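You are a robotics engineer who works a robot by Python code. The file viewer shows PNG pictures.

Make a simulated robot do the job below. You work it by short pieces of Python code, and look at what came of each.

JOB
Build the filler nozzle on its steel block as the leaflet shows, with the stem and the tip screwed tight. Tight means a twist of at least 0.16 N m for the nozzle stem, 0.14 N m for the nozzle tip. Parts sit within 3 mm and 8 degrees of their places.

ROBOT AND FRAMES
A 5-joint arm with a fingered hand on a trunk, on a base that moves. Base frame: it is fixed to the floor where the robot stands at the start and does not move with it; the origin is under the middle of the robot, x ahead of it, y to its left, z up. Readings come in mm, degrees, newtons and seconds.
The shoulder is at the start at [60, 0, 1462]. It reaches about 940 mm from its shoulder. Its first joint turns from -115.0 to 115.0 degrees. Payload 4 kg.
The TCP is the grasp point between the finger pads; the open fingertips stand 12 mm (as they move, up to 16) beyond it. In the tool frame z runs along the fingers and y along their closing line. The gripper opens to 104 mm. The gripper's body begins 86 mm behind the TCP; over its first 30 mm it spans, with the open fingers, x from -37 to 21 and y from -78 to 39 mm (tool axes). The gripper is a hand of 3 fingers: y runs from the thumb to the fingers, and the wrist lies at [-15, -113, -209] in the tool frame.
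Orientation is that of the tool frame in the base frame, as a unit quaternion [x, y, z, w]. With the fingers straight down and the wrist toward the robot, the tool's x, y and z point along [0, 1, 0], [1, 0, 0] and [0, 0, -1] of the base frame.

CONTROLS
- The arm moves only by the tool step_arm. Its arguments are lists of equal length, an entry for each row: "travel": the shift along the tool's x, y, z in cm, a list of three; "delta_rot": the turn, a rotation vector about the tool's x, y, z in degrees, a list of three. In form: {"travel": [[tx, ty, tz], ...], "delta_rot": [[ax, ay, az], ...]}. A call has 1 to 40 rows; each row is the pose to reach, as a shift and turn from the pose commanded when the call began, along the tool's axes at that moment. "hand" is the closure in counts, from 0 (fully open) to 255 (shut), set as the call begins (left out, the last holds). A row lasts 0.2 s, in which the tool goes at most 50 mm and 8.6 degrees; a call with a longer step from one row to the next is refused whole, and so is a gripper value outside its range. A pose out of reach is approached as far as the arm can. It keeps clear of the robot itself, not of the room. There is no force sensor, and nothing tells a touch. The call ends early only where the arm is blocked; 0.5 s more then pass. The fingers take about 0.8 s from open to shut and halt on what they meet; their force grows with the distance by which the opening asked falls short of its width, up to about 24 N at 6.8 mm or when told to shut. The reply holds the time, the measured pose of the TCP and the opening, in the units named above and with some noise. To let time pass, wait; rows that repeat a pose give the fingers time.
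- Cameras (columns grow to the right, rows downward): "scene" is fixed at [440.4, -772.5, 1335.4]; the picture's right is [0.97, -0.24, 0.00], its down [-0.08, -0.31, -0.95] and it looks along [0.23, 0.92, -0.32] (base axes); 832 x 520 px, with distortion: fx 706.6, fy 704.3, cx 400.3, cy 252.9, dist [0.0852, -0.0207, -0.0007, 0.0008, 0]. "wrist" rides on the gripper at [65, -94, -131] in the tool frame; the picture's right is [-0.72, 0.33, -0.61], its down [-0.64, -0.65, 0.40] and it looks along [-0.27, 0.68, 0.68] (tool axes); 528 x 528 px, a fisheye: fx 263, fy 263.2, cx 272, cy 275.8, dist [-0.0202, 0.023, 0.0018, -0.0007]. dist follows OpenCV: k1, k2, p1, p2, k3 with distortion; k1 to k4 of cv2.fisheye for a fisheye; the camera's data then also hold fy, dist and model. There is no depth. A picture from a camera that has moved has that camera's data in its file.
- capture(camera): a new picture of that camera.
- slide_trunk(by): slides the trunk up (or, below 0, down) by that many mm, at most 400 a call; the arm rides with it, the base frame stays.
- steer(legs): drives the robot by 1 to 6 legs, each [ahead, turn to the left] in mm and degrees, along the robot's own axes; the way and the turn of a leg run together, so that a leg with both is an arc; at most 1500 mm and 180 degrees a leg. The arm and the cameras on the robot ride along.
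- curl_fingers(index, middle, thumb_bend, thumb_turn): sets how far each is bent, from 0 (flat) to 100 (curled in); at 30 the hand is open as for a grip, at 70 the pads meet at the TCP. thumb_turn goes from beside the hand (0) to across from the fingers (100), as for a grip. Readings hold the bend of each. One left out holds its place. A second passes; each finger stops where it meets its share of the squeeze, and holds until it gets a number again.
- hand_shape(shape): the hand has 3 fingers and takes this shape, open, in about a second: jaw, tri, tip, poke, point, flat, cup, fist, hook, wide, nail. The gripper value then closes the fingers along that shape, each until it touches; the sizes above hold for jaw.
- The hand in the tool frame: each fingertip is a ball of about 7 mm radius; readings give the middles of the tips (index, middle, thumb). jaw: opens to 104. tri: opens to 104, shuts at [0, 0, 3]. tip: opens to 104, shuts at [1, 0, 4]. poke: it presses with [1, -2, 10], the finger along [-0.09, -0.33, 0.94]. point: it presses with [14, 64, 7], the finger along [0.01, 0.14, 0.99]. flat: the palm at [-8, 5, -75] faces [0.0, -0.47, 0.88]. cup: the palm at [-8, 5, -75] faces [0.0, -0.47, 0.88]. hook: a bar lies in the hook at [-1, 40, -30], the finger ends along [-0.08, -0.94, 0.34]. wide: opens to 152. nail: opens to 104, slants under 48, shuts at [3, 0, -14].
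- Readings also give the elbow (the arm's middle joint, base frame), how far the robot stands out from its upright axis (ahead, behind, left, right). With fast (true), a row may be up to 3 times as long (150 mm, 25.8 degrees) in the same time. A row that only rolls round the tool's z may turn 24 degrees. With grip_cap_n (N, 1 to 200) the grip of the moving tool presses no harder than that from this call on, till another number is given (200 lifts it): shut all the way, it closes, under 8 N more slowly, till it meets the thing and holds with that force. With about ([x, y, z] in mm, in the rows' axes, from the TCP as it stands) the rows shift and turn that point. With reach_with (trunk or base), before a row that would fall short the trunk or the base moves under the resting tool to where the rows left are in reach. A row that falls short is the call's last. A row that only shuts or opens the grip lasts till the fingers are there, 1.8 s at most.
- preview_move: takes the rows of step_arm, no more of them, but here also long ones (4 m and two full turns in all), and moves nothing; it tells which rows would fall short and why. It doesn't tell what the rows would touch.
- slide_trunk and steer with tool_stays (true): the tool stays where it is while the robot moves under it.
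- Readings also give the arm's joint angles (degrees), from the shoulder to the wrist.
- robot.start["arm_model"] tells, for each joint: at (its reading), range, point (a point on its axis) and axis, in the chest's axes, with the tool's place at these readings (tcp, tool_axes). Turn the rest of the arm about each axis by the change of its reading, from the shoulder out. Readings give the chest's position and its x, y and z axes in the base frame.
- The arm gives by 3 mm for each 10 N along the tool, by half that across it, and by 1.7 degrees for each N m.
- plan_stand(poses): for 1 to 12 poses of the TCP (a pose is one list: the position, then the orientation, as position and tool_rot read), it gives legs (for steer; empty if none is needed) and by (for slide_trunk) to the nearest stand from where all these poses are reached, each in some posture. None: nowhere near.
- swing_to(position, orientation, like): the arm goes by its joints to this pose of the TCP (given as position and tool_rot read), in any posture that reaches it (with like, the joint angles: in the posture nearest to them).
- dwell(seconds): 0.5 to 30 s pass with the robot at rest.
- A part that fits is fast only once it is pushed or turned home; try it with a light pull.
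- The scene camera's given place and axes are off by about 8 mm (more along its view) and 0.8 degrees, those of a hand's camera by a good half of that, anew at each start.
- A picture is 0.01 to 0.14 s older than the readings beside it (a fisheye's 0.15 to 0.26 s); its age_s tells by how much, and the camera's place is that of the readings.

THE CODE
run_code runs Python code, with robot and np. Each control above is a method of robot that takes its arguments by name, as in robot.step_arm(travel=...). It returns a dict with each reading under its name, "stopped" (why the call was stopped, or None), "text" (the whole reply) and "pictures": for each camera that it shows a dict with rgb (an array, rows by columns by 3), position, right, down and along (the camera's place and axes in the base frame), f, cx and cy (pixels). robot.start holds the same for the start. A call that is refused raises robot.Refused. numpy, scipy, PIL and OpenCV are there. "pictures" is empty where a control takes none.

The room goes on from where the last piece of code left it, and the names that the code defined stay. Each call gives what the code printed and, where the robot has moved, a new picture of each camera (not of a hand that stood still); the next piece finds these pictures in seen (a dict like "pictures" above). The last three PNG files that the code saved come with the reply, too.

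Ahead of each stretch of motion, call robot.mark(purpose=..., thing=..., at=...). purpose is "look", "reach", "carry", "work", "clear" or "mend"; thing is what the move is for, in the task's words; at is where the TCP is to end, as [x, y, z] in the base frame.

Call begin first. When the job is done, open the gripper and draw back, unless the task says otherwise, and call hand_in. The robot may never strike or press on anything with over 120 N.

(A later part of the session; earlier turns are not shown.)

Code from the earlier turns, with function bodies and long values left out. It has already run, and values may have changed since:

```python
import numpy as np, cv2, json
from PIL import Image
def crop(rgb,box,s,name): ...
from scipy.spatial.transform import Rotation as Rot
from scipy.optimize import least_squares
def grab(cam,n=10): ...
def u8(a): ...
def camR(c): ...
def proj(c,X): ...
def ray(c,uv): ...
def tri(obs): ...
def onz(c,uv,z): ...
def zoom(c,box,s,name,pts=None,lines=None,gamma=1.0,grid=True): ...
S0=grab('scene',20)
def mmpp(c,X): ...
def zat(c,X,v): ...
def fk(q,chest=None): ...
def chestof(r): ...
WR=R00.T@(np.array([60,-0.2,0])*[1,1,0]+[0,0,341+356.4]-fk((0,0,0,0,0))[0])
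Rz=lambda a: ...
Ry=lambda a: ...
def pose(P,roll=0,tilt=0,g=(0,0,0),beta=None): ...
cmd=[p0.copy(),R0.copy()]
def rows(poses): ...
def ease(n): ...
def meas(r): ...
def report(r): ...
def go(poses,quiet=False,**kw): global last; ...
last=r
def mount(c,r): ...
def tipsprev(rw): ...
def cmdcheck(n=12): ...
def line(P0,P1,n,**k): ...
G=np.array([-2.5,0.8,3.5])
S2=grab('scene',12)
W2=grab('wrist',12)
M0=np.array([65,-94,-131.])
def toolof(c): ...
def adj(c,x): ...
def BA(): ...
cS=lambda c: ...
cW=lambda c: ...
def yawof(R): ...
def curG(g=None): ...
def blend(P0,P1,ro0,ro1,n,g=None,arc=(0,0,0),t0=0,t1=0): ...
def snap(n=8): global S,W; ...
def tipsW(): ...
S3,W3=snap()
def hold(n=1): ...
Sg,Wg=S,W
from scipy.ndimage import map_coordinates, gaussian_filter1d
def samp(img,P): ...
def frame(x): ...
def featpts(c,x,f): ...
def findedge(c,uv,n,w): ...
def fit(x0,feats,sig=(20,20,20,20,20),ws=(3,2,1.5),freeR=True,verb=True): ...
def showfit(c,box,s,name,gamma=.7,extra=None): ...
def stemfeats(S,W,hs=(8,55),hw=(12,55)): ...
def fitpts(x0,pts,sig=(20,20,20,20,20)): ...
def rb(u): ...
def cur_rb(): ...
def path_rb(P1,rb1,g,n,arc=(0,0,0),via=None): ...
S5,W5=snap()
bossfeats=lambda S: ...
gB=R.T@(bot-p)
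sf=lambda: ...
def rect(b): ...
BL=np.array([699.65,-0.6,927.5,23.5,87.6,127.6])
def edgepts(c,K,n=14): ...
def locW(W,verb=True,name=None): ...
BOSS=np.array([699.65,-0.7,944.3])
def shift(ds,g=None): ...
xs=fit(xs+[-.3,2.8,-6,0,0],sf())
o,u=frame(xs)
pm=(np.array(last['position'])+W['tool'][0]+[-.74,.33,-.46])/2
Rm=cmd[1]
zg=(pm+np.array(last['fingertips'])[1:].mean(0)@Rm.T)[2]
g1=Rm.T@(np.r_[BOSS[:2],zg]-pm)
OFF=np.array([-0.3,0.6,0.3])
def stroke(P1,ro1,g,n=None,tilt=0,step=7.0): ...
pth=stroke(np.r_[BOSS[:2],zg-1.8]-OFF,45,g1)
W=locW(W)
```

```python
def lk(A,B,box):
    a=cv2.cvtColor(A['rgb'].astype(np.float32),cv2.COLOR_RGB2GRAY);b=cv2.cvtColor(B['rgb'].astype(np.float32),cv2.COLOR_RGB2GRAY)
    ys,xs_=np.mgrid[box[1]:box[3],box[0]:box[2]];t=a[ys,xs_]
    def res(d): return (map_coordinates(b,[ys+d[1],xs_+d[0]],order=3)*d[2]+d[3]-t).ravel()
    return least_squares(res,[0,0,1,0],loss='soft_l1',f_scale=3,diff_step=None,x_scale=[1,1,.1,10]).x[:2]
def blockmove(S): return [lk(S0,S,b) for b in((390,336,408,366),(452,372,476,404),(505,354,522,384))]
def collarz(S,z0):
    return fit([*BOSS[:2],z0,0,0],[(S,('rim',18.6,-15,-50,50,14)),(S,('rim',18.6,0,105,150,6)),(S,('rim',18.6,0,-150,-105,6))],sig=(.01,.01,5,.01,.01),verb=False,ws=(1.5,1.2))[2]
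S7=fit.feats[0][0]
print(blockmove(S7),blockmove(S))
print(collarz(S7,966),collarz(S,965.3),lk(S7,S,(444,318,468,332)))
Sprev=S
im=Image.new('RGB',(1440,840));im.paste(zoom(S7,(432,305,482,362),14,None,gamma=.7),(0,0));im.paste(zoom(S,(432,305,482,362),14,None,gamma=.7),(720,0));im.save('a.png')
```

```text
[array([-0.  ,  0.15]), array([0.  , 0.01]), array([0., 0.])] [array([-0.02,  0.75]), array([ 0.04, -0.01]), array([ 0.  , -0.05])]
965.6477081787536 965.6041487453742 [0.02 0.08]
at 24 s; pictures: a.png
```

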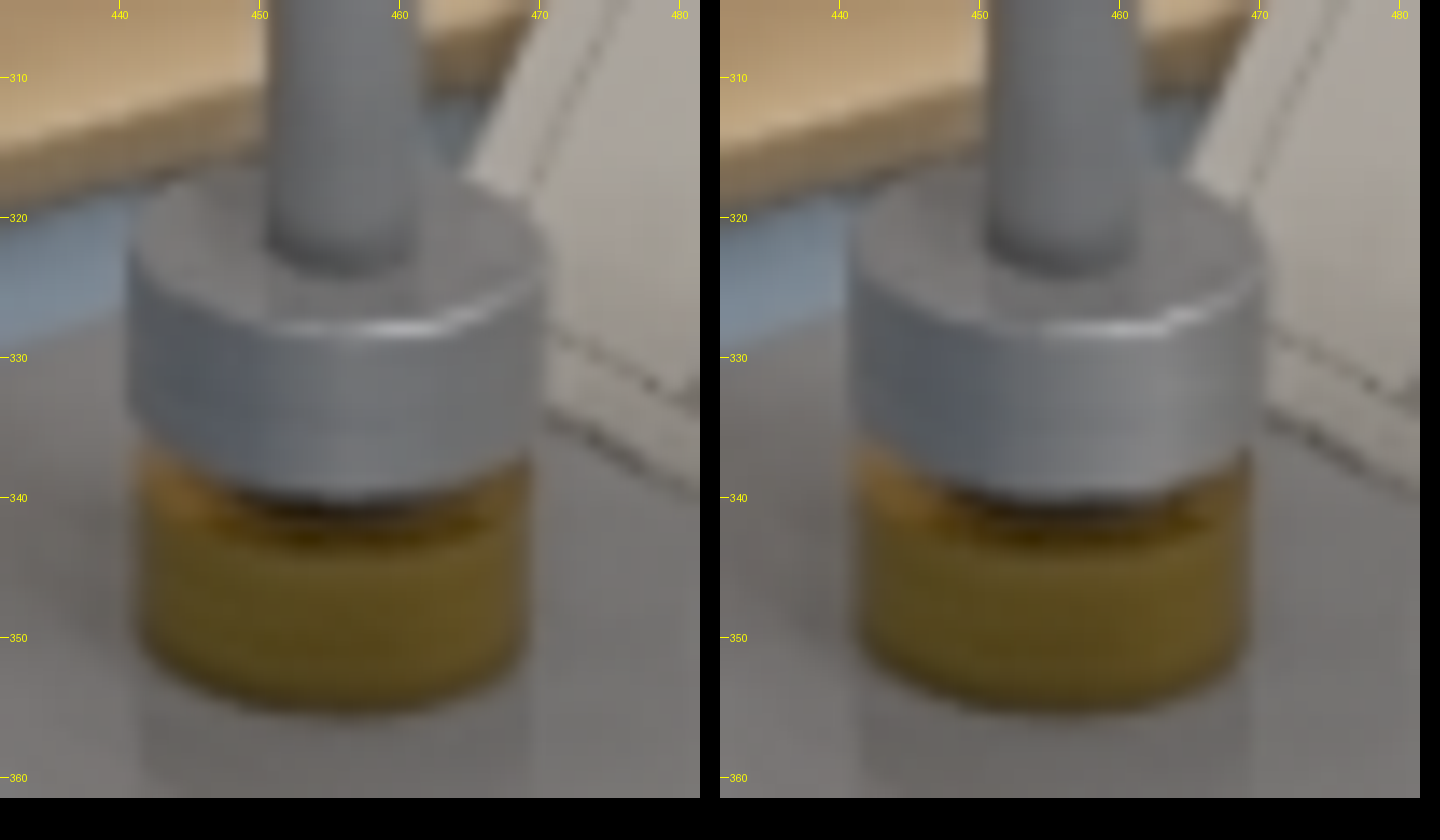

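```python
def intool(c,tool):
    p,R=tool;d=dict(c);d['position']=R.T@(c['position']-p)
    for k in('right','down','along'): d[k]=R.T@c[k]
    return d
c2=intool(cS(S2),toolof(W2));c3=intool(S3,W3['tool'])
for n,a,b in(('tIP',(426.3,171.2),(431.5,222.3)),('tMCP',(424.2,147.3),(417,203)),('mDIP',(475.5,172.5),(457,208)),('mPIP',(481,153.5),(450,193.5))):print(n,tri([(c2,a),(c3,b)]))
cg=intool(Sg,Wg['tool']);c5=intool(S5,W5['tool'])
for n,a,b in(('tIP',(435.5,219.3),(437,237.5)),('tMCP',(420,202.5),(421.5,209))):print(n,tri([(cg,a),(c5,b)]))
def onx(c,uv,x): d=ray(c,uv);return c['position']+d*(x-c['position'][0])/d[0]
print(onx(cg,(435.5,219.3),0),onx(cg,(420,202.5),0),onx(c5,(437,237.5),0))
for ro in(-165,-90,0,90,165):
    l=pose([*BOSS[:2],1053],roll=ro,beta=180,g=G);print(ro,yawof(l[1]),l[0]+l[1]@M0,l[0]+l[1]@WR)
Ga=np.array([-2.5,0.8,3.5])
def rollpath(P1,ro1,b1,g,fb=1.0,maxrot=8.4,e=.3):
    P0=cmd[0]+cmd[1]@np.array(g);P1=np.array(P1,float);ro0,b0=RB
    for n in range(2,121):
        t=np.arange(1,n+1)/n;a=min(.45,3./n)
        ss=np.where(t<a,t*t/(2*a),np.where(t>1-a,1-a-(1-t)**2/(2*a),t-a/2))/(1-a)
        ss=.7*ss+.3*t
        sm=lambda s:np.sin(np.pi/2*min(1,s))
        out=[pose(P0+(P1-P0)*np.array([sm(4*s),sm(4*s),s]),roll=ro0+(ro1-ro0)*s,beta=b0+(b1-b0)*sm(s/fb),g=g) for s in ss]
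        Rs=[cmd[1]]+[o[1] for o in out]
        if max(np.degrees(Rot.from_matrix(a.T@b).magnitude()) for a,b in zip(Rs,Rs[1:]))<maxrot: break
    return out
RB=list(cur_rb());print(RB)
pth=rollpath([*BOSS[:2],1053]-OFF,-140,180,Ga,fb=.6);print(len(pth));print(robot.preview_move(**rows(pth))['text'])
print([np.round(o[1][2],2).tolist() for o in pth[::3]])
```

```text
tIP (array([  0.12, -39.66, -16.28]), [array([0. , 0.1]), array([-0.1, -0.1])])
tMCP (array([  0.8 , -43.23, -51.87]), [array([0., 0.]), array([-0., -0.])])
mDIP (array([-16.28,  37.55,  -8.36]), [array([0. , 0.1]), array([-0.1, -0.1])])
mPIP (array([-15.63,  47.44, -34.42]), [array([0.2, 1.2]), array([-0.9, -0.7])])
tIP (array([  2.16, -17.48, -16.  ]), [array([-0.1, -0.2]), array([0. , 0.3])])
tMCP (array([  5.38, -22.19, -52.26]), [array([-0.5, -1.6]), array([0.2, 2.1])])
[  0.   -22.85 -16.05] [  0.   -36.7  -50.37] [  0.   -19.72 -16.26]
-165 166.87231665664603 [ 679.2   -65.27 1217.46] [ 666.61   19.79 1288.29]
-90 93.24121521851359 [ 631.94    0.72 1217.46] [ 709.99   36.78 1288.29]
0 -1.1725788630069345 [ 706.28   66.7  1217.46] [ 736.22  -13.9  1288.29]
90 -93.3572257964914 [ 766.75   -9.89 1217.46] [ 685.07  -36.74 1288.29]
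165 -164.8349065212786 [ 712.25  -67.24 1217.46] [ 660.85    1.68 1288.29]
[np.float64(45.00000000000006), np.float64(133.16850401068032)]
29
would fall short: row 27, 28, 29 (row 27: the arm can't take that pose from this posture; short by 1.0 mm and 350.0 degrees; another posture of the arm reaches the last pose; with reach_with the robot looks for a place from which the rows are in reach)
fingertips at the last pose, as now bent (base frame): [[694.0, -8.0, 1054.0], [698.0, 9.0, 1046.0], [703.0, -7.0, 1059.0]]
[[0.48, -0.01, -0.88], [0.23, -0.1, -0.97], [0.03, -0.27, -0.96], [-0.05, -0.44, -0.89], [-0.04, -0.56, -0.83], [-0.0, -0.6, -0.8], [-0.0, -0.6, -0.8], [-0.0, -0.6, -0.8], [-0.0, -0.6, -0.8], [-0.0, -0.6, -0.8]]
at 24 s; pictures: scene, wrist
```

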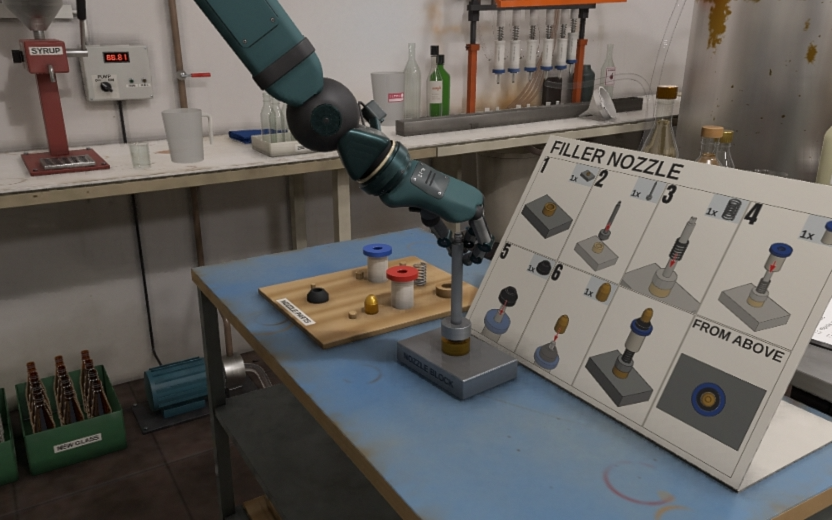

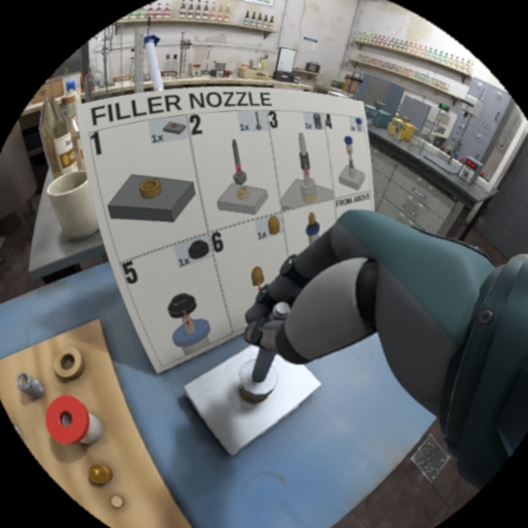

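```python
def rows(poses):
    p,R=cmd;rv=[];prev=np.zeros(3)
    for a,b in poses:
        v=np.degrees(Rot.from_matrix(R.T@b).as_rotvec());n=np.linalg.norm(v)
        if n>1e-6:
            w=v*(n-360)/n
            if np.linalg.norm(w-prev)<np.linalg.norm(v-prev): v=w
        rv.append(v.tolist());prev=v
    return dict(travel=[(R.T@(a-p)/10).tolist() for a,b in poses],delta_rot=rv)
zs=lambda zc:zc+105.5-15
pth=hold(2)+rollpath([*BOSS[:2],zs(965.6)]-OFF,-150,180,Ga,fb=.7);print(len(pth))
pv=robot.preview_move(**rows(pth));print(pv['text'])
if 'every row' in pv['text']:
    robot.mark(purpose='reach',thing='nozzle stem',at=pth[-1][0].tolist())
    r=go(pth,hand=135);RB=[-150,180]
    snap();print(tipsW())
    print(collarz(S,965.5),lk(S7,S,(444,318,468,332)))
    zoom(S,(400,165,520,365),7,'a.png',gamma=.7);zoom(W,(160,230,400,430),6,'b.png',gamma=.7)
```

```text
31
every row is in reach
fingertips at the last pose, as now bent (base frame): [[695.0, -8.0, 1057.0], [696.0, 9.0, 1049.0], [704.0, -6.0, 1062.0]]
t 31.5 stopped None pos [ 698.1   -3.6 1058.5] err [ 0.61 -0.76 -0.58] roterr [0.07 0.18 0.08] w 49.6 bend [51.0, 51.0, 50.0, 100.0] tips [[5.3, 31.6, 3.4], [-11.2, 32.2, 4.1], [0.0, -33.4, 2.8]] q [  -2.5   51.9   68.8   59.5 -150.2] chest [0.4, 0.0, 1262.9]
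tool(cam) [ 696.59   -2.51 1060.  ] vs cmd [-0.9   0.33  0.93] [-0.03  0.32  0.09]
[[ 673.45    3.45 1038.39]
 [ 680.99   18.12 1037.42]
 [ 721.86  -15.56 1077.74]]
965.5855964252422 [0.   0.07]
at 31 s; pictures: scene, wrist, a.png, b.png
```

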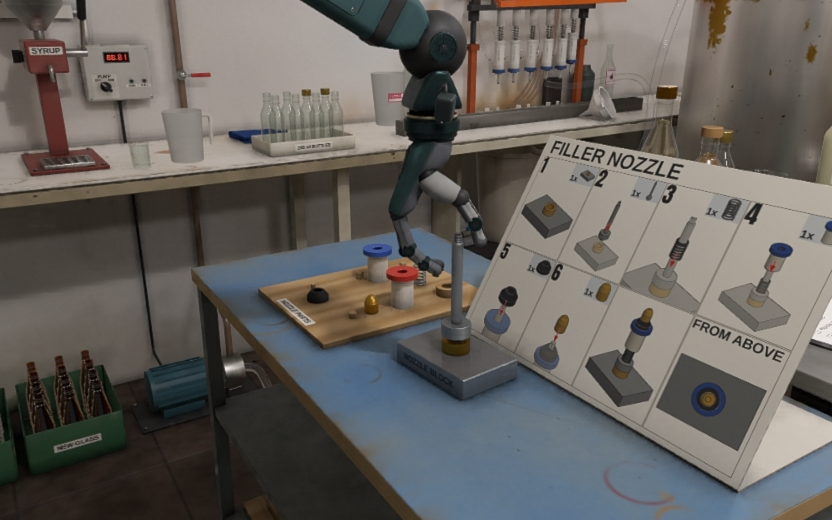

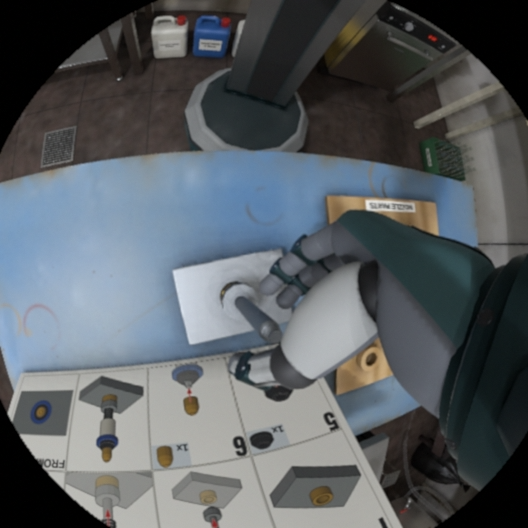

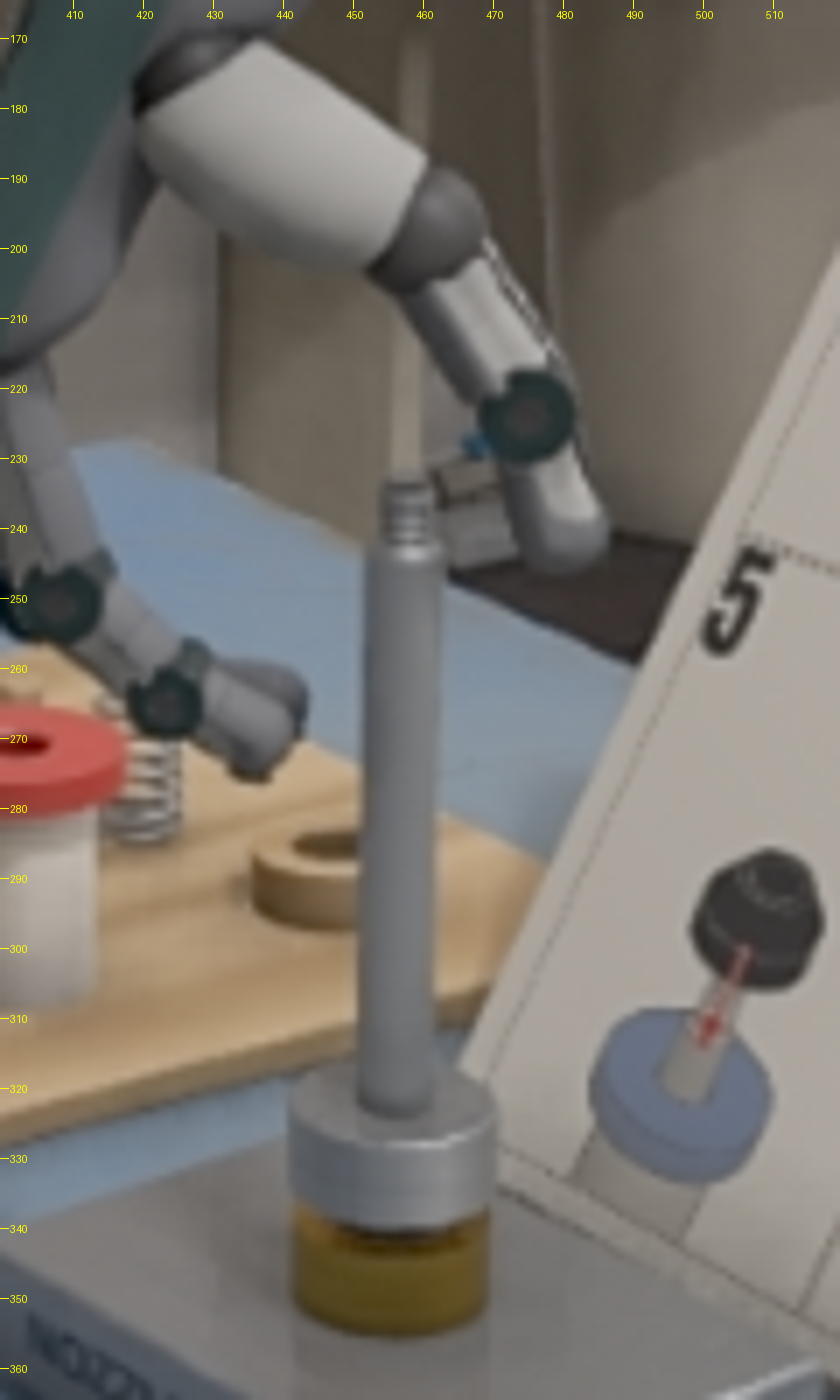

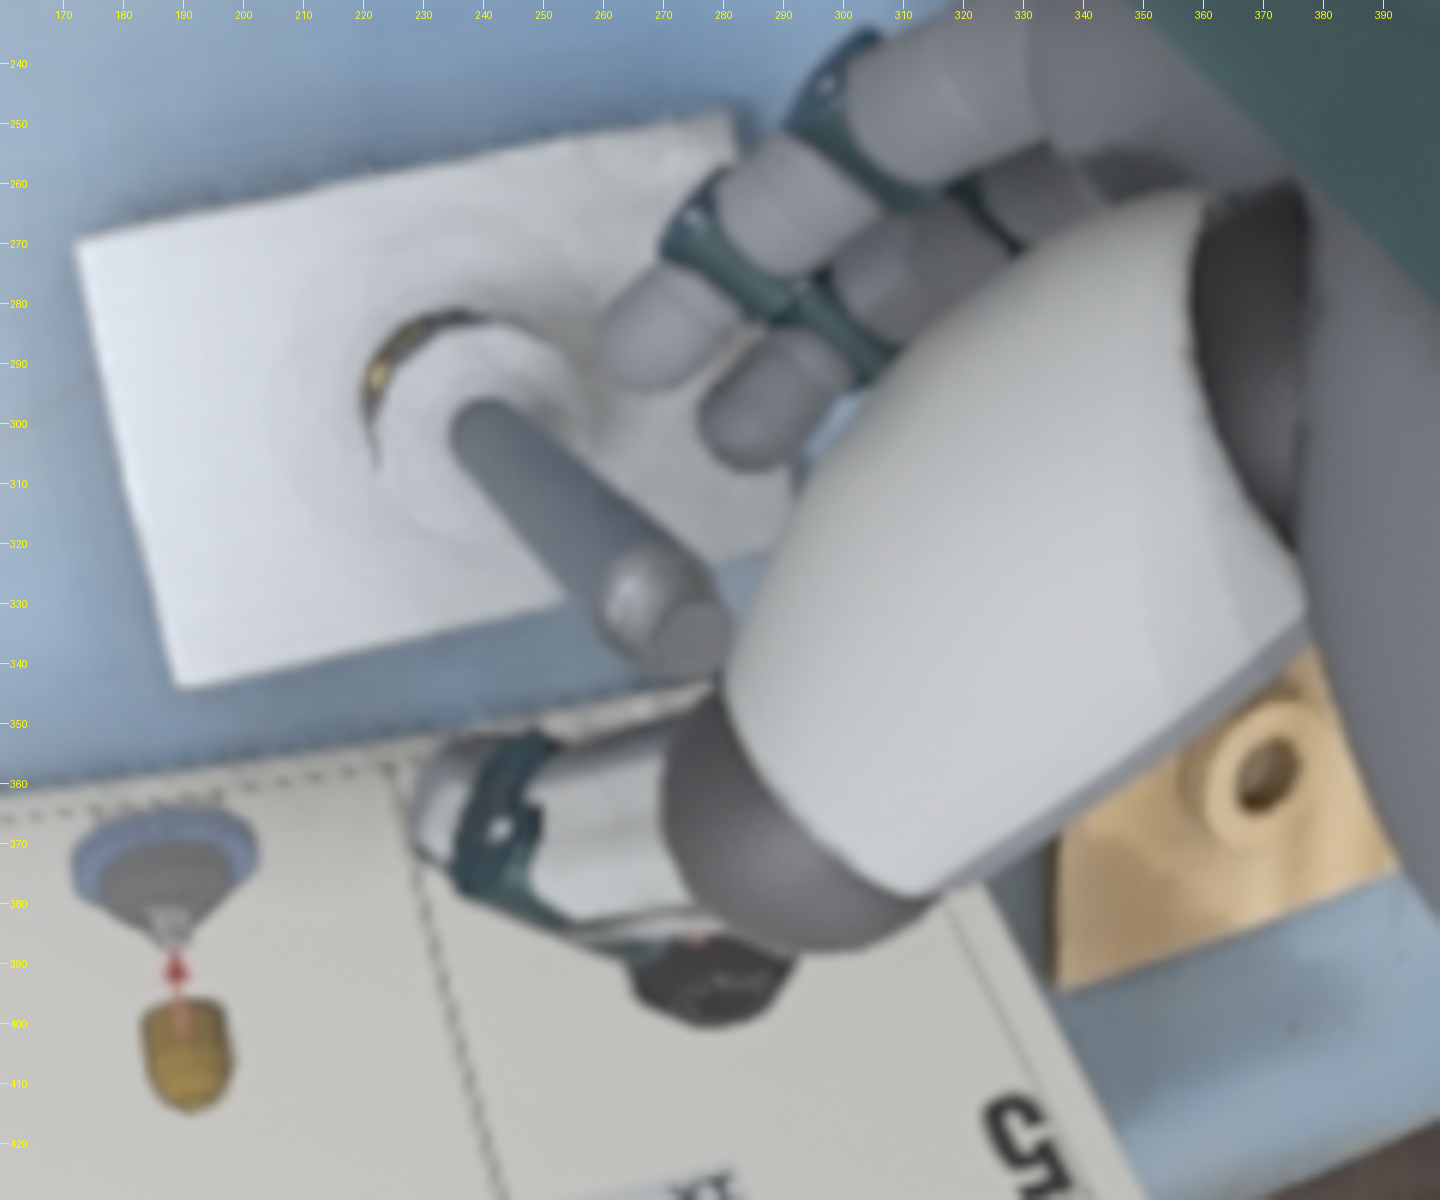

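```python
robot.mark(purpose='work',thing='nozzle stem',at=cmd[0].tolist())
r=go(hold(),hand=255,grip_cap_n=14)
snap();print(tipsW()-np.r_[BOSS[:2],0]);Sa=S
zoom(S,(410,185,510,305),9,'a.png',gamma=.7)
print(blockmove(S))
```

```text
t 34.0 stopped None pos [ 696.    -3.4 1059.7] err [-1.49 -0.56  0.62] roterr [-0.01  0.51  0.  ] w 15.5 bend [70.0, 63.0, 62.0, 100.0] tips [[6.3, 7.5, 3.4], [-10.9, 16.2, 4.2], [1.2, -15.6, 1.6]] q [  -2.5   52.    68.7   59.8 -150.1] chest [0.1, -0.1, 1262.9]
tool(cam) [ 696.08   -3.69 1058.71] vs cmd [-1.42 -0.85 -0.36] [-0.04  0.46  0.  ]
[[ -10.04   -6.76 1051.54]
 [  -7.88   11.48 1045.63]
 [   7.84  -10.24 1066.74]]
[array([-0.  ,  0.02]), array([-0., -0.]), array([ 0., -0.])]
at 34 s; pictures: scene, wrist, a.png
```

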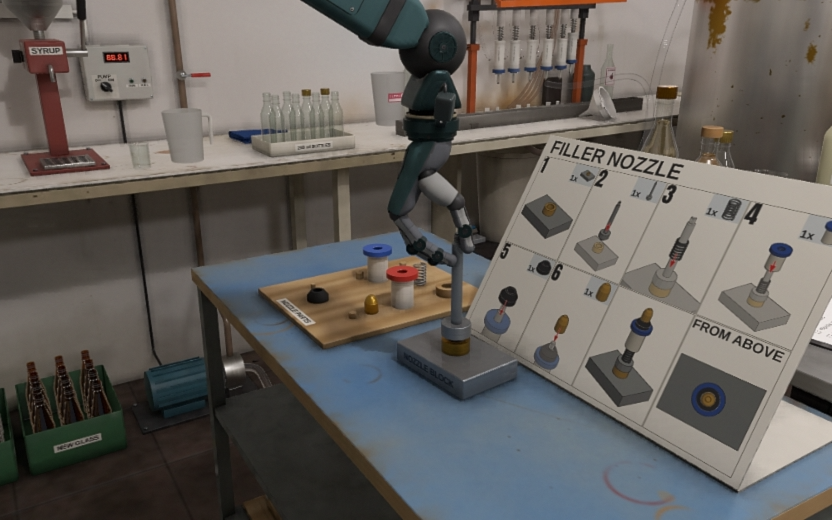

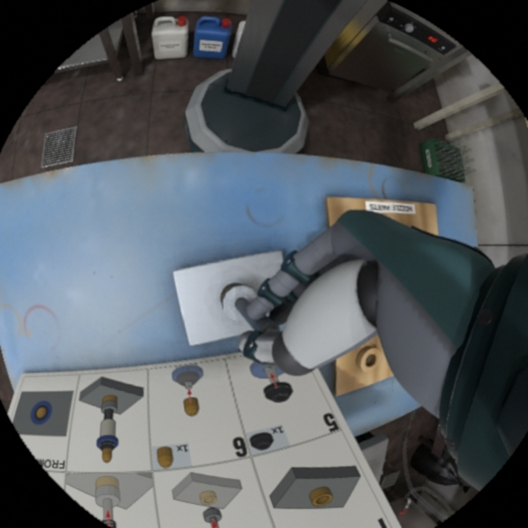

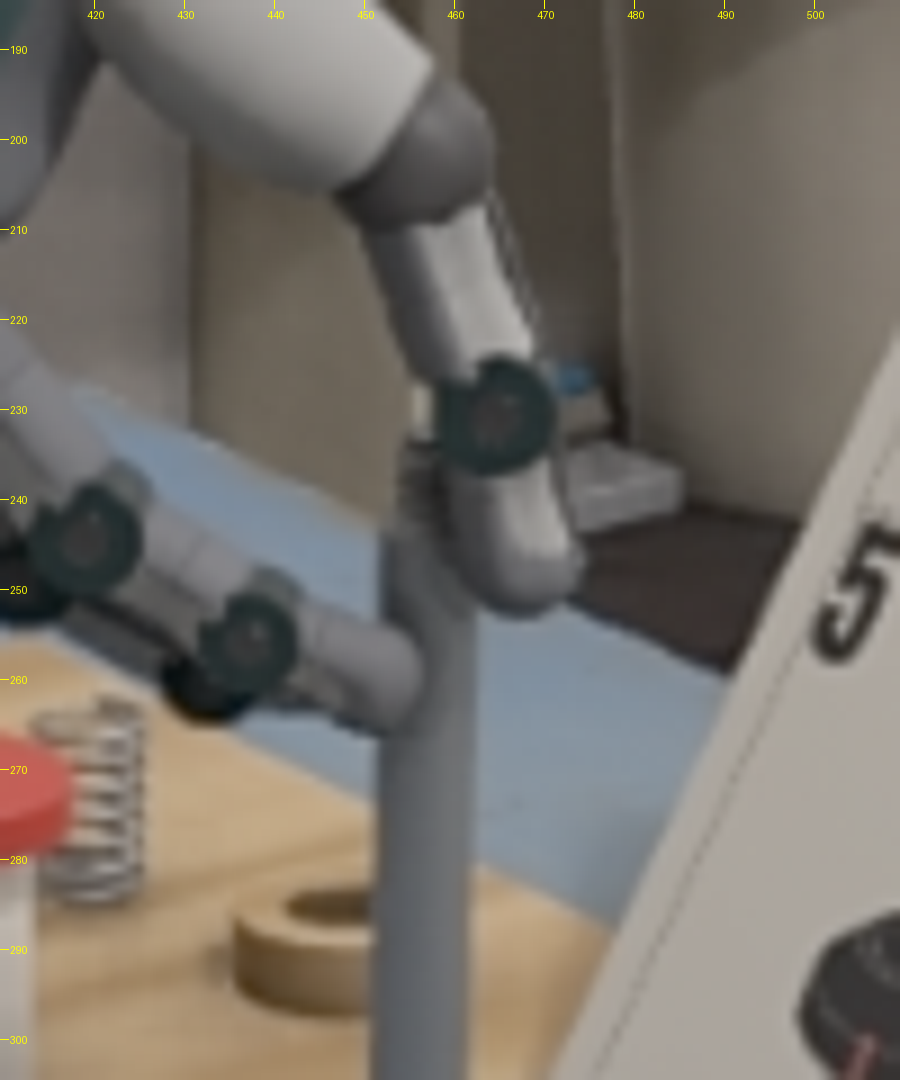

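```python
pth=rollpath([*BOSS[:2],zs(965.6)-3]-OFF,150,180,Ga);print(len(pth))
pv=robot.preview_move(**rows(pth));print(pv['text'])
if 'every row' in pv['text']:
    robot.mark(purpose='work',thing='nozzle stem',at=pth[-1][0].tolist())
    r=go(pth);RB=[150,180]
    snap();print(tipsW()-np.r_[BOSS[:2],0])
    print(collarz(S,964),lk(S7,S,(444,318,468,332)),blockmove(S))
    zoom(S,(400,185,520,365),7,'a.png',gamma=.7)
```

```text
41
Traceback (most recent call last):
  File "code27", line 3, in <module>
    pv=robot.preview_move(**rows(pth));print(pv['text'])
Refused: travel must be a list of 1 to 40 entries
at 34 s; pictures: none, as the robot has not moved
```

```python
pth=rollpath([*BOSS[:2],zs(965.6)-3]-OFF,150,180,Ga,maxrot=8.55);print(len(pth))
if len(pth)>40: pth=rollpath([*BOSS[:2],zs(965.6)-3]-OFF,146,180,Ga,maxrot=8.55);ro=146
else: ro=150
pv=robot.preview_move(**rows(pth));print(pv['text'])
if 'every row' in pv['text']:
    robot.mark(purpose='work',thing='nozzle stem',at=pth[-1][0].tolist())
    r=go(pth);RB=[ro,180]
    snap();print(tipsW()-np.r_[BOSS[:2],0])
    print(collarz(S,964),lk(S7,S,(444,318,468,332)),blockmove(S))
    zoom(S,(400,185,520,365),7,'a.png',gamma=.7)
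```

```text
40
every row is in reach
fingertips at the last pose, as now bent (base frame): [[699.0, -11.0, 1048.0], [685.0, 0.0, 1043.0], [712.0, 2.0, 1064.0]]
t 42.3 stopped None pos [ 699.5   -7.3 1056.6] err [-0.39 -3.1   0.52] roterr [0.13 0.67 0.09] w 12.8 bend [72.0, 63.0, 63.0, 100.0] tips [[6.1, 0.8, 0.9], [-10.9, 16.2, 4.2], [2.1, -14.2, 2.2]] q [  1.   50.3  72.1  58.2 149.8] chest [0.1, -0.0, 1264.0]
tool(cam) [ 698.98   -7.04 1057.62] vs cmd [-0.91 -2.84  1.54] [-0.11  0.6   0.09]
[[   2.22  -11.71 1056.4 ]
 [ -15.22   -1.95 1044.66]
 [  11.48   -1.96 1064.27]]
963.9460838954321 [0.35 1.43] [array([-0.02,  0.13]), array([0.05, 0.03]), array([ 0., -0.])]
at 42 s; pictures: scene, wrist, a.png
```

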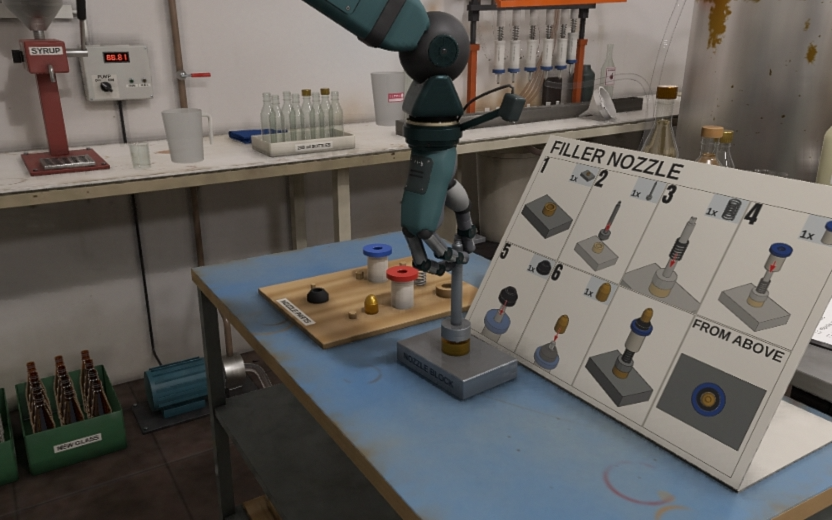

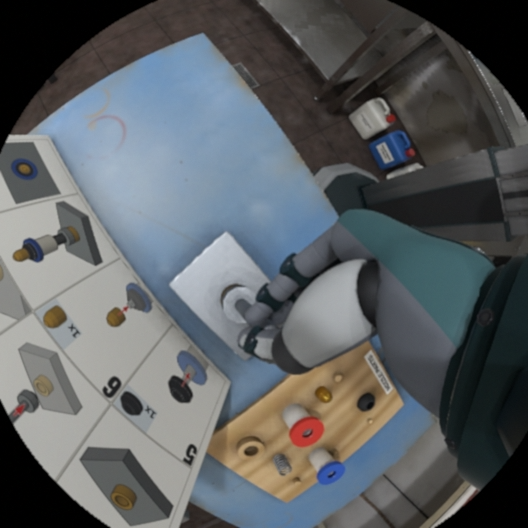

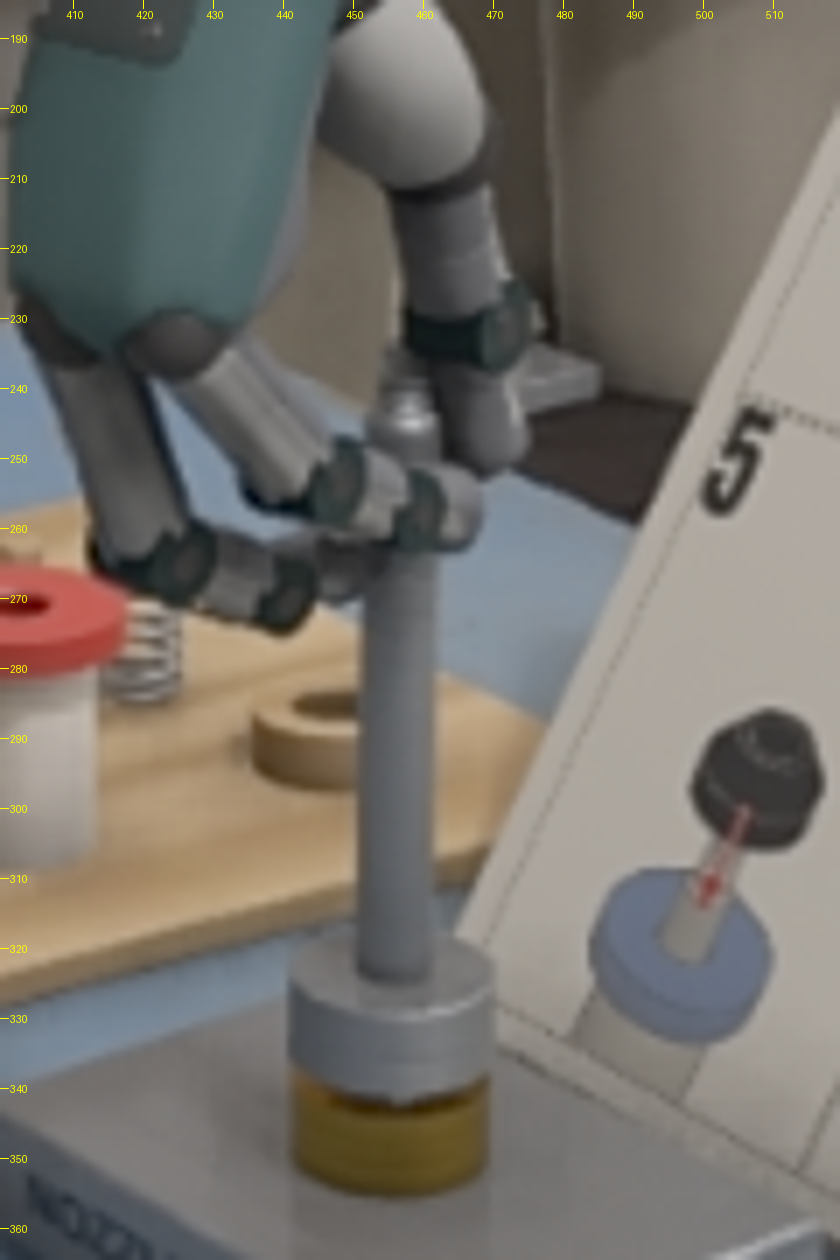

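```python
Ga=np.array([-1.0,0.8,3.5])
def rewind(zg,ro,g,hand,thing,b=180,fb=1.0):
    global RB
    pth=hold(2)+rollpath(np.r_[BOSS[:2],zg]-OFF,ro,b,g,maxrot=13,fb=fb)
    pv=robot.preview_move(**rows(pth));assert 'every row' in pv['text'],pv['text']
    robot.mark(purpose='reach',thing=thing,at=pth[-1][0].tolist())
    r=go(pth,hand=hand,fast=True);RB=[ro,b];return r
def turn(zg,ro,g,thing,b=180,maxrot=8.55):
    global RB
    pth=rollpath(np.r_[BOSS[:2],zg]-OFF,ro,b,g,maxrot=maxrot)
    pv=robot.preview_move(**rows(pth));assert 'every row' in pv['text'],pv['text']
    robot.mark(purpose='work',thing=thing,at=pth[-1][0].tolist())
    r=go(pth);RB=[ro,b];return r
zc=963.95
r=rewind(zs(zc)+1.5,-150,Ga,135,'nozzle stem')
assert not r['stopped']
snap();print(collarz(S,zc));Sb,Wb=S,W
robot.mark(purpose='work',thing='nozzle stem',at=cmd[0].tolist())
r=go(hold(),hand=255,grip_cap_n=20)
r=turn(zs(zc)+1.5-2.5,150,Ga,'nozzle stem')
snap();print(tipsW()-np.r_[BOSS[:2],0])
print(collarz(S,zc-2),lk(S7,S,(444,318,468,332)),blockmove(S))
zoom(S,(400,185,520,365),7,'a.png',gamma=.7)
```

```text
t 49.6 stopped None pos [ 697.    -0.9 1059.5] err [-1.19  0.61  0.57] roterr [-0.02 -0.17 -0.05] w 48.3 bend [51.0, 51.0, 50.0, 100.0] tips [[5.8, 31.9, 3.0], [-11.3, 31.7, 3.3], [0.1, -32.5, 1.4]] q [  -2.7   51.8   69.1   58.9 -150. ] chest [-0.6, 0.9, 1263.3]
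tool(cam) [ 697.87   -1.9  1059.5 ] vs cmd [-0.32 -0.38  0.58] [-0.15 -0.06  0.05]
963.9247903561474
t 51.3 stopped None pos [ 697.    -1.2 1058.3] err [-1.19  0.31 -0.63] roterr [0.08 0.1  0.14] w 14.9 bend [66.0, 64.0, 63.0, 100.0] tips [[6.3, 11.7, 5.0], [-11.6, 15.1, 5.5], [0.8, -17.3, 2.6]] q [  -2.7   51.8   69.    59.2 -150. ] chest [-0.8, 0.8, 1263.3]
t 59.8 stopped None pos [ 698.5   -3.7 1056. ] err [-0.66 -0.81 -0.43] roterr [ 0.08  0.53 -0.33] w 13.2 bend [69.0, 64.0, 64.0, 100.0] tips [[6.3, 10.8, 2.7], [-11.8, 14.4, 5.0], [0.8, -15.1, 3.0]] q [  0.8  50.1  72.4  58.1 150.1] chest [-0.2, -0.6, 1263.5]
tool(cam) [ 697.61   -4.94 1057.48] vs cmd [-1.55 -2.05  1.05] [ 0.    0.69 -0.2 ]
[[  -5.19  -13.15 1048.86]
 [ -15.35    1.94 1044.98]
 [  10.54    1.81 1064.02]]
961.7132383325546 [-1.01  1.36] [array([-0.03,  0.03]), array([0.56, 0.39]), array([-0.,  0.])]
at 60 s; pictures: scene, wrist, a.png
```

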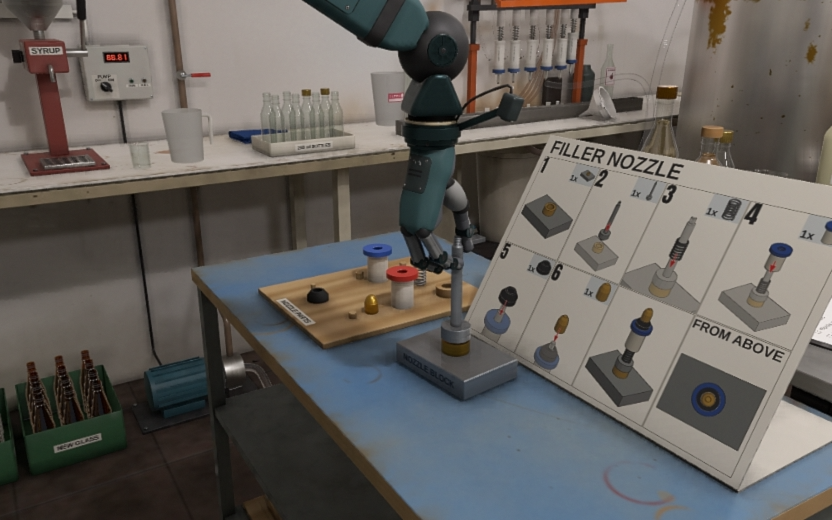

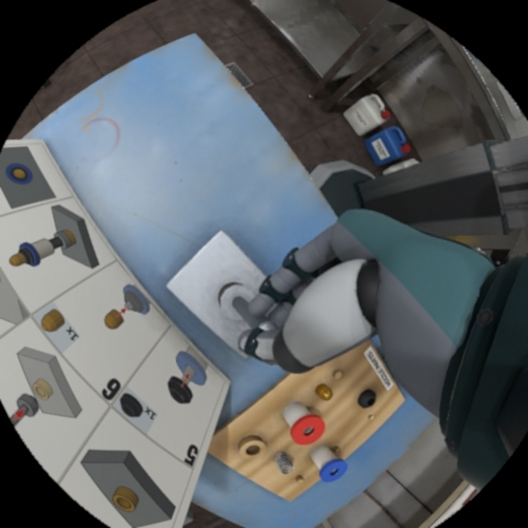

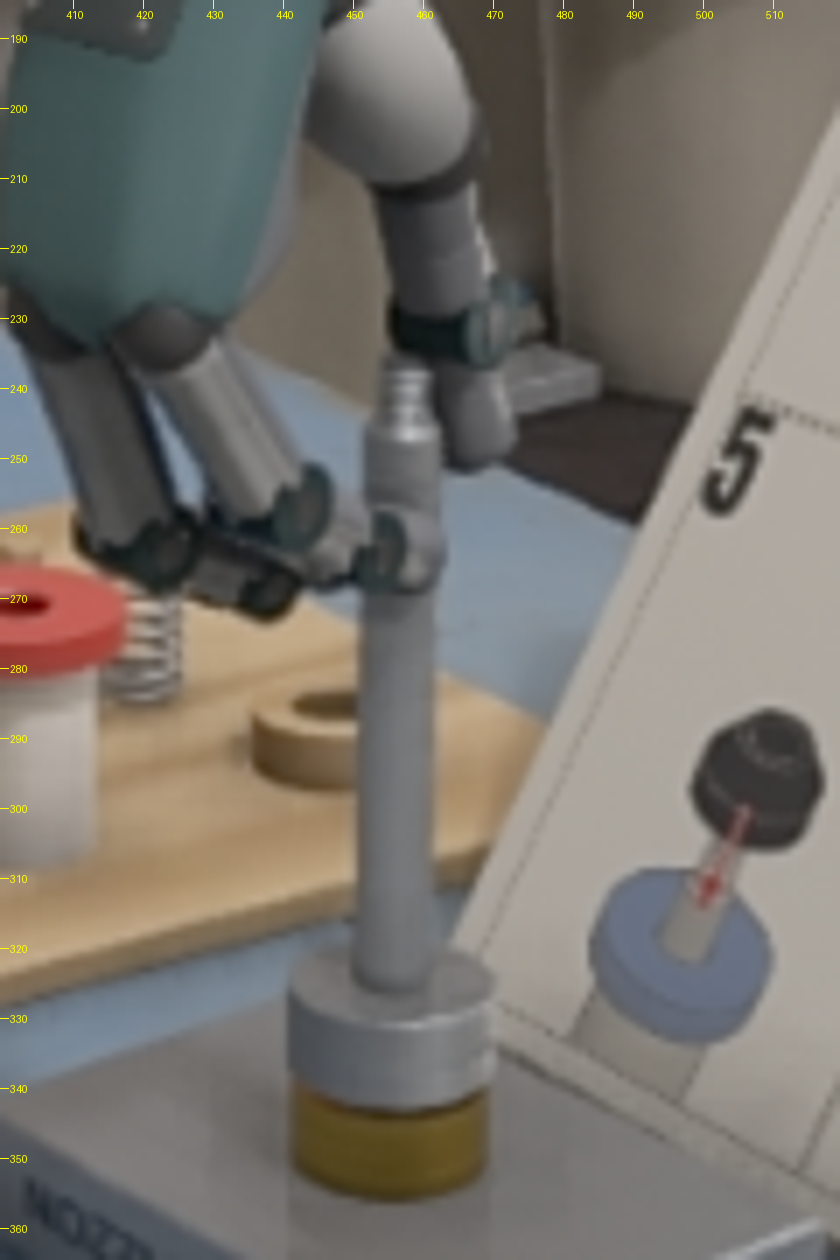

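```python
def lk(A,B,box):
    a=A['rgb'].mean(2);b=B['rgb'].mean(2)
    ys,xs_=np.mgrid[box[1]:box[3],box[0]:box[2]];t=a[ys,xs_];d=np.zeros(2)
    for i in range(30):
        f=lambda dx,dy:map_coordinates(b,[ys+d[1]+dy,xs_+d[0]+dx],order=1).ravel()
        v=f(0,0);A_=np.c_[f(.5,0)-f(-.5,0),f(0,.5)-f(0,-.5),-t.ravel(),-np.ones(v.size)]
        s=np.linalg.lstsq(A_,-v,rcond=None)[0];d+=s[:2]
    return d
for s in(S7,Sa,Sb,S): print(blockmove(s),lk(S0,s,(438,345,473,360)),lk(S0,s,(560,380,720,470)))
im=Image.new('RGB',(1400,1200));im.paste(zoom(S0,(390,320,530,405),7,None,gamma=.7),(0,0));im.paste(zoom(S,(390,320,530,405),7,None,gamma=.7),(0,600))
im.paste(zoom(128+4*(S['rgb']-Sb['rgb']),(390,320,530,405),3,None),(980,0));im.save('a.png')
```

```text
[array([0.15, 0.4 ]), array([ 0.14, -0.03]), array([ 0.06, -0.  ])] [-0.01  0.03] [-0.  0.]
[array([0.03, 0.33]), array([ 0.09, -0.03]), array([ 0.02, -0.03])] [-0.05  0.04] [-0.  0.]
[array([0.01, 0.33]), array([0.17, 0.02]), array([ 0.06, -0.  ])] [-0.06  0.08] [-0.  0.]
[array([-0.83,  0.61]), array([1.09, 0.3 ]), array([0.13, 0.02])] [-0.22  0.45] [-0.  0.]
at 60 s; pictures: a.png
```

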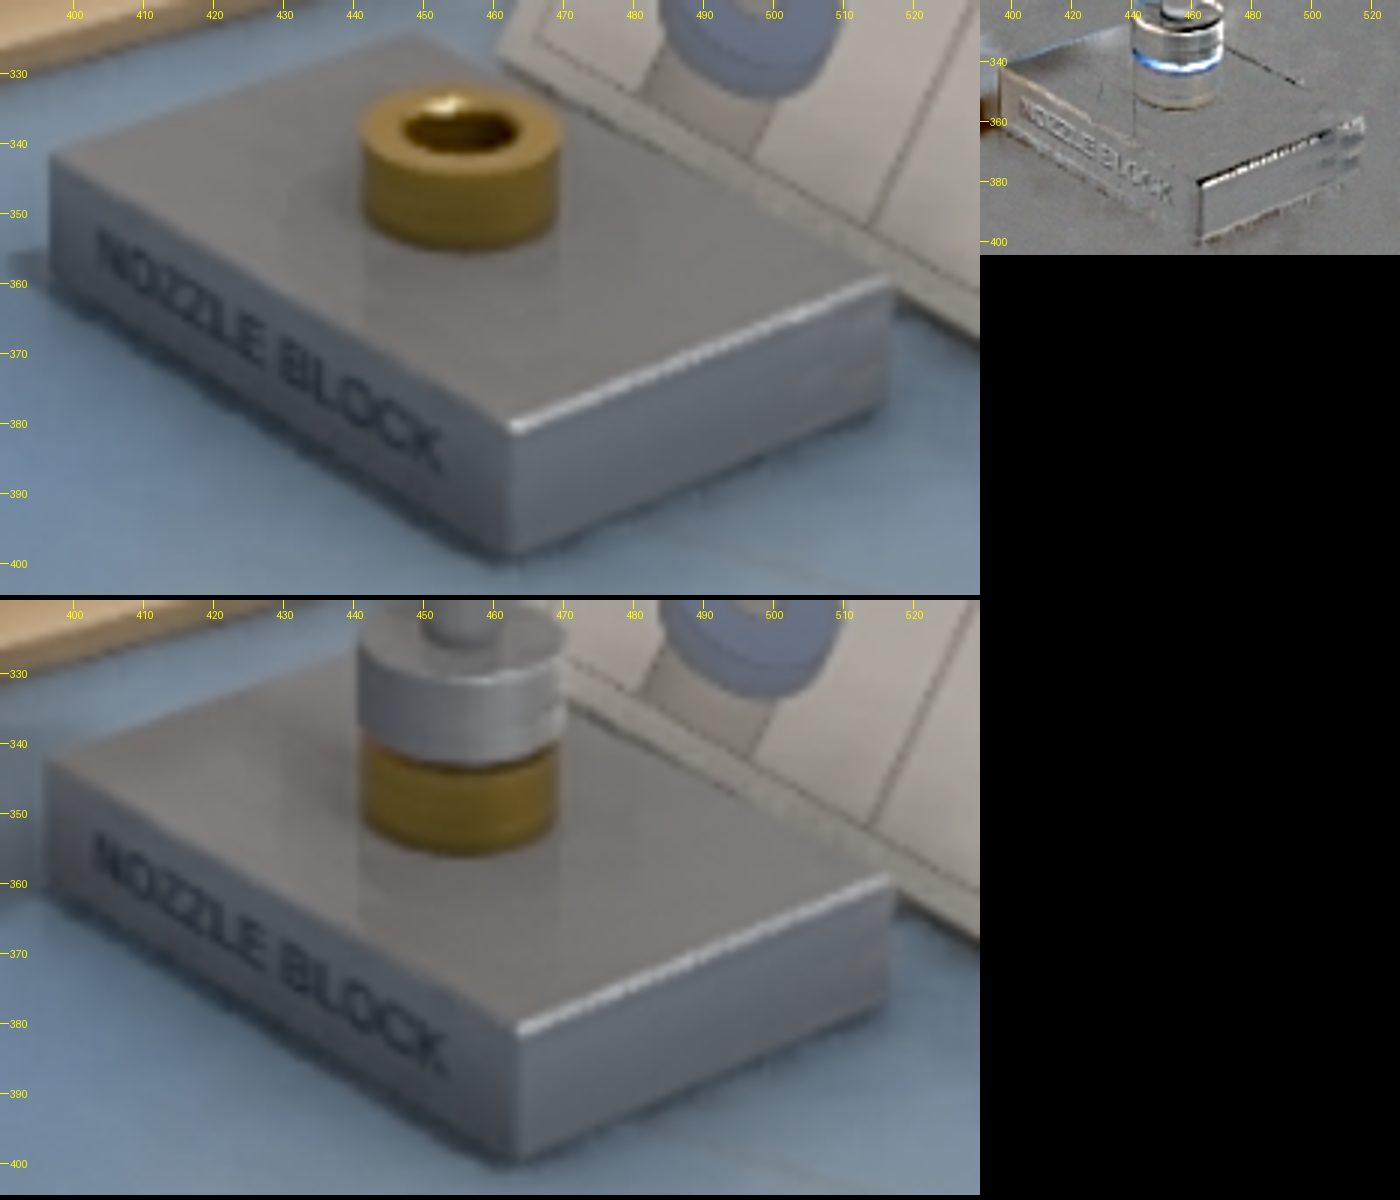

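```python
BL0=BL.copy();BOSS0=BOSS.copy();S0c=cS(S0)
def blockpose(S,init=(0,0,0),verb=True):
    """motion of the block against the start picture: dx,dy,dtheta, by warping its two visible side faces, edges and the socket's foot"""
    K=rect(BL0);P=[]
    for a,b in((K[1],K[2]),(K[2],K[3])):
        for s in np.linspace(-.0,1.0,110):
            for z in np.linspace(-26,1.5,24): P.append(a+(b-a)*s+[0,0,z])
    P=np.array(P);c=np.r_[BL0[:2],0]
    for a in np.radians(np.linspace(-200,-10,50)):
        for z in np.linspace(-3,8,10): P=np.r_[P,[[BL0[0]+18*np.cos(a),BL0[1]+18*np.sin(a),927.5+z]]]
    from scipy.ndimage import gaussian_filter as gf
    hp=lambda im:gf(im,.7)-gf(im,3)
    A=hp(np.log(S0c['rgb'].mean(2)+10));B=hp(np.log(S['rgb'].mean(2)+10))
    uv=proj(S0c,P);t=map_coordinates(A,[uv[:,1],uv[:,0]],order=1)
    def res(x):
        uv=proj(S0c,(P-c)@Rz(x[2]).T+c+[x[0],x[1],0]);return (map_coordinates(B,[uv[:,1],uv[:,0]],order=1)-t)/.02
    s=least_squares(res,np.array(init)+1e-2,loss='soft_l1',diff_step=None,jac='3-point')
    if verb: print('block moved',s.x,'cost',s.cost/len(t))
    return s.x
for s in(S5,S7,Sa,Sb,S): m=blockpose(s)
def setblock(m):
    global BL,BOSS
    BL=BL0.copy();BL[:2]+=m[:2];BL[3]+=m[2];BOSS=BOSS0.copy();BOSS[:2]+=m[:2]
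setblock(m);zc=collarz(S,962);print(BOSS,zc)
print(fit([*BOSS[:2],zc,0,0],[(S,('side',7,8,65,16,(1,-1))),(S,('side',18.8,-12,-3,4,(1,-1)))],sig=(1,1,.01,1,1)))
zoom(S,(432,312,482,362),18,'a.png',gamma=.7,pts=list(featpts(S,[*BOSS,0,0],('rim',17.9,0,-90,90,7))[0])+list(featpts(S,[*BOSS,0,0],('rim',17.9,-16.5,-90,90,7))[0]))
```

```text
block moved [-0.01 -0.02  0.03] cost 0.0775031934813797
block moved [0.02 0.   0.06] cost 0.10957611588963226
block moved [0.03 0.03 0.05] cost 0.18747933973975078
block moved [-0.06 -0.07  0.13] cost 0.13049361739412718
block moved [-0.47 -0.85  1.01] cost 0.2930808333446545
[699.18  -1.55 944.3 ] 962.1962798845565
fit [699.13  -1.51 962.2   -0.16   0.1 ] dr [-0.16 -0.37] sd [0.35 0.95 0.01 0.38 0.96] rms 0.33690183392077216
[699.13  -1.51 962.2   -0.16   0.1 ]
at 60 s; pictures: a.png
```

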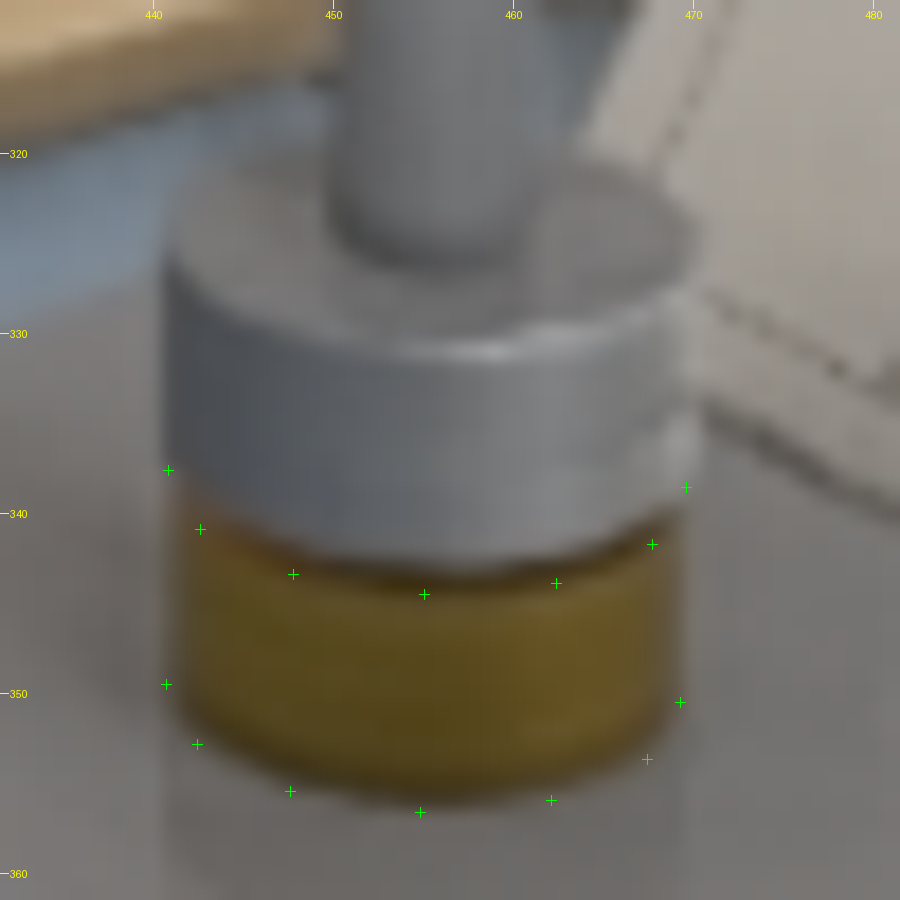

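```python
Ga=np.array([-1.3,0.8,3.5]);OFF=np.array([-0.4,0.2,0.3])
r=rewind(zs(zc)+1.5,-150,Ga,135,'nozzle stem')
assert not r['stopped']
snap();m=blockpose(S,m);setblock(m);print(collarz(S,zc));Sb,Wb=S,W
robot.mark(purpose='work',thing='nozzle stem',at=cmd[0].tolist())
r=go(hold(),hand=255,grip_cap_n=12)
r=turn(zs(zc)+1.5-1.8,150,Ga,'nozzle stem')
snap();m=blockpose(S,m);setblock(m);print(tipsW()-np.r_[BOSS[:2],0])
zc=collarz(S,zc-1.7);print(zc)
zoom(S,(432,312,482,362),18,'a.png',gamma=.7)
```

```text
t 66.8 stopped None pos [ 697.1   -2.9 1056.1] err [-0.58 -0.67 -1.07] roterr [-0.03 -0.22  0.28] w 48.3 bend [51.0, 51.0, 52.0, 100.0] tips [[6.2, 32.0, 3.7], [-11.0, 32.6, 4.6], [0.2, -32.2, 3.7]] q [  -2.5   51.9   69.3   58.6 -150.2] chest [0.3, 0.1, 1263.9]
tool(cam) [ 696.32   -1.71 1056.43] vs cmd [-1.36  0.51 -0.75] [-0.03 -0.06  0.18]
block moved [-0.45 -0.84  1.  ] cost 0.3159183291798264
962.1970856626908
t 68.5 stopped None pos [ 696.2   -1.  1057.1] err [-1.48  1.23 -0.07] roterr [-0.09 -0.05  0.07] w 11.2 bend [65.0, 64.0, 64.0, 100.0] tips [[6.3, 13.1, 4.8], [-12.1, 13.0, 5.9], [0.0, -18.5, 3.0]] q [  -2.6   51.8   69.3   58.8 -150. ] chest [0.3, 0.3, 1263.9]
t 76.9 stopped None pos [ 698.    -2.  1055.1] err [-0.96  1.59 -0.27] roterr [-0.13  0.45 -0.08] w 11.6 bend [66.0, 68.0, 64.0, 100.0] tips [[7.1, 12.8, 4.1], [-11.4, 9.0, 4.2], [0.7, -16.0, 3.2]] q [  0.7  50.   73.   57.4 150.2] chest [0.1, 0.7, 1263.7]
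tool(cam) [ 697.58   -2.7  1055.34] vs cmd [-1.38  0.9  -0.03] [-0.12  0.48 -0.11]
block moved [-0.46 -0.84  1.01] cost 0.2859993260170313
[[  -5.02  -11.16 1044.41]
 [ -11.31    6.51 1046.64]
 [  11.63    5.4  1062.29]]
960.8879557236532
at 77 s; pictures: scene, wrist, a.png
```

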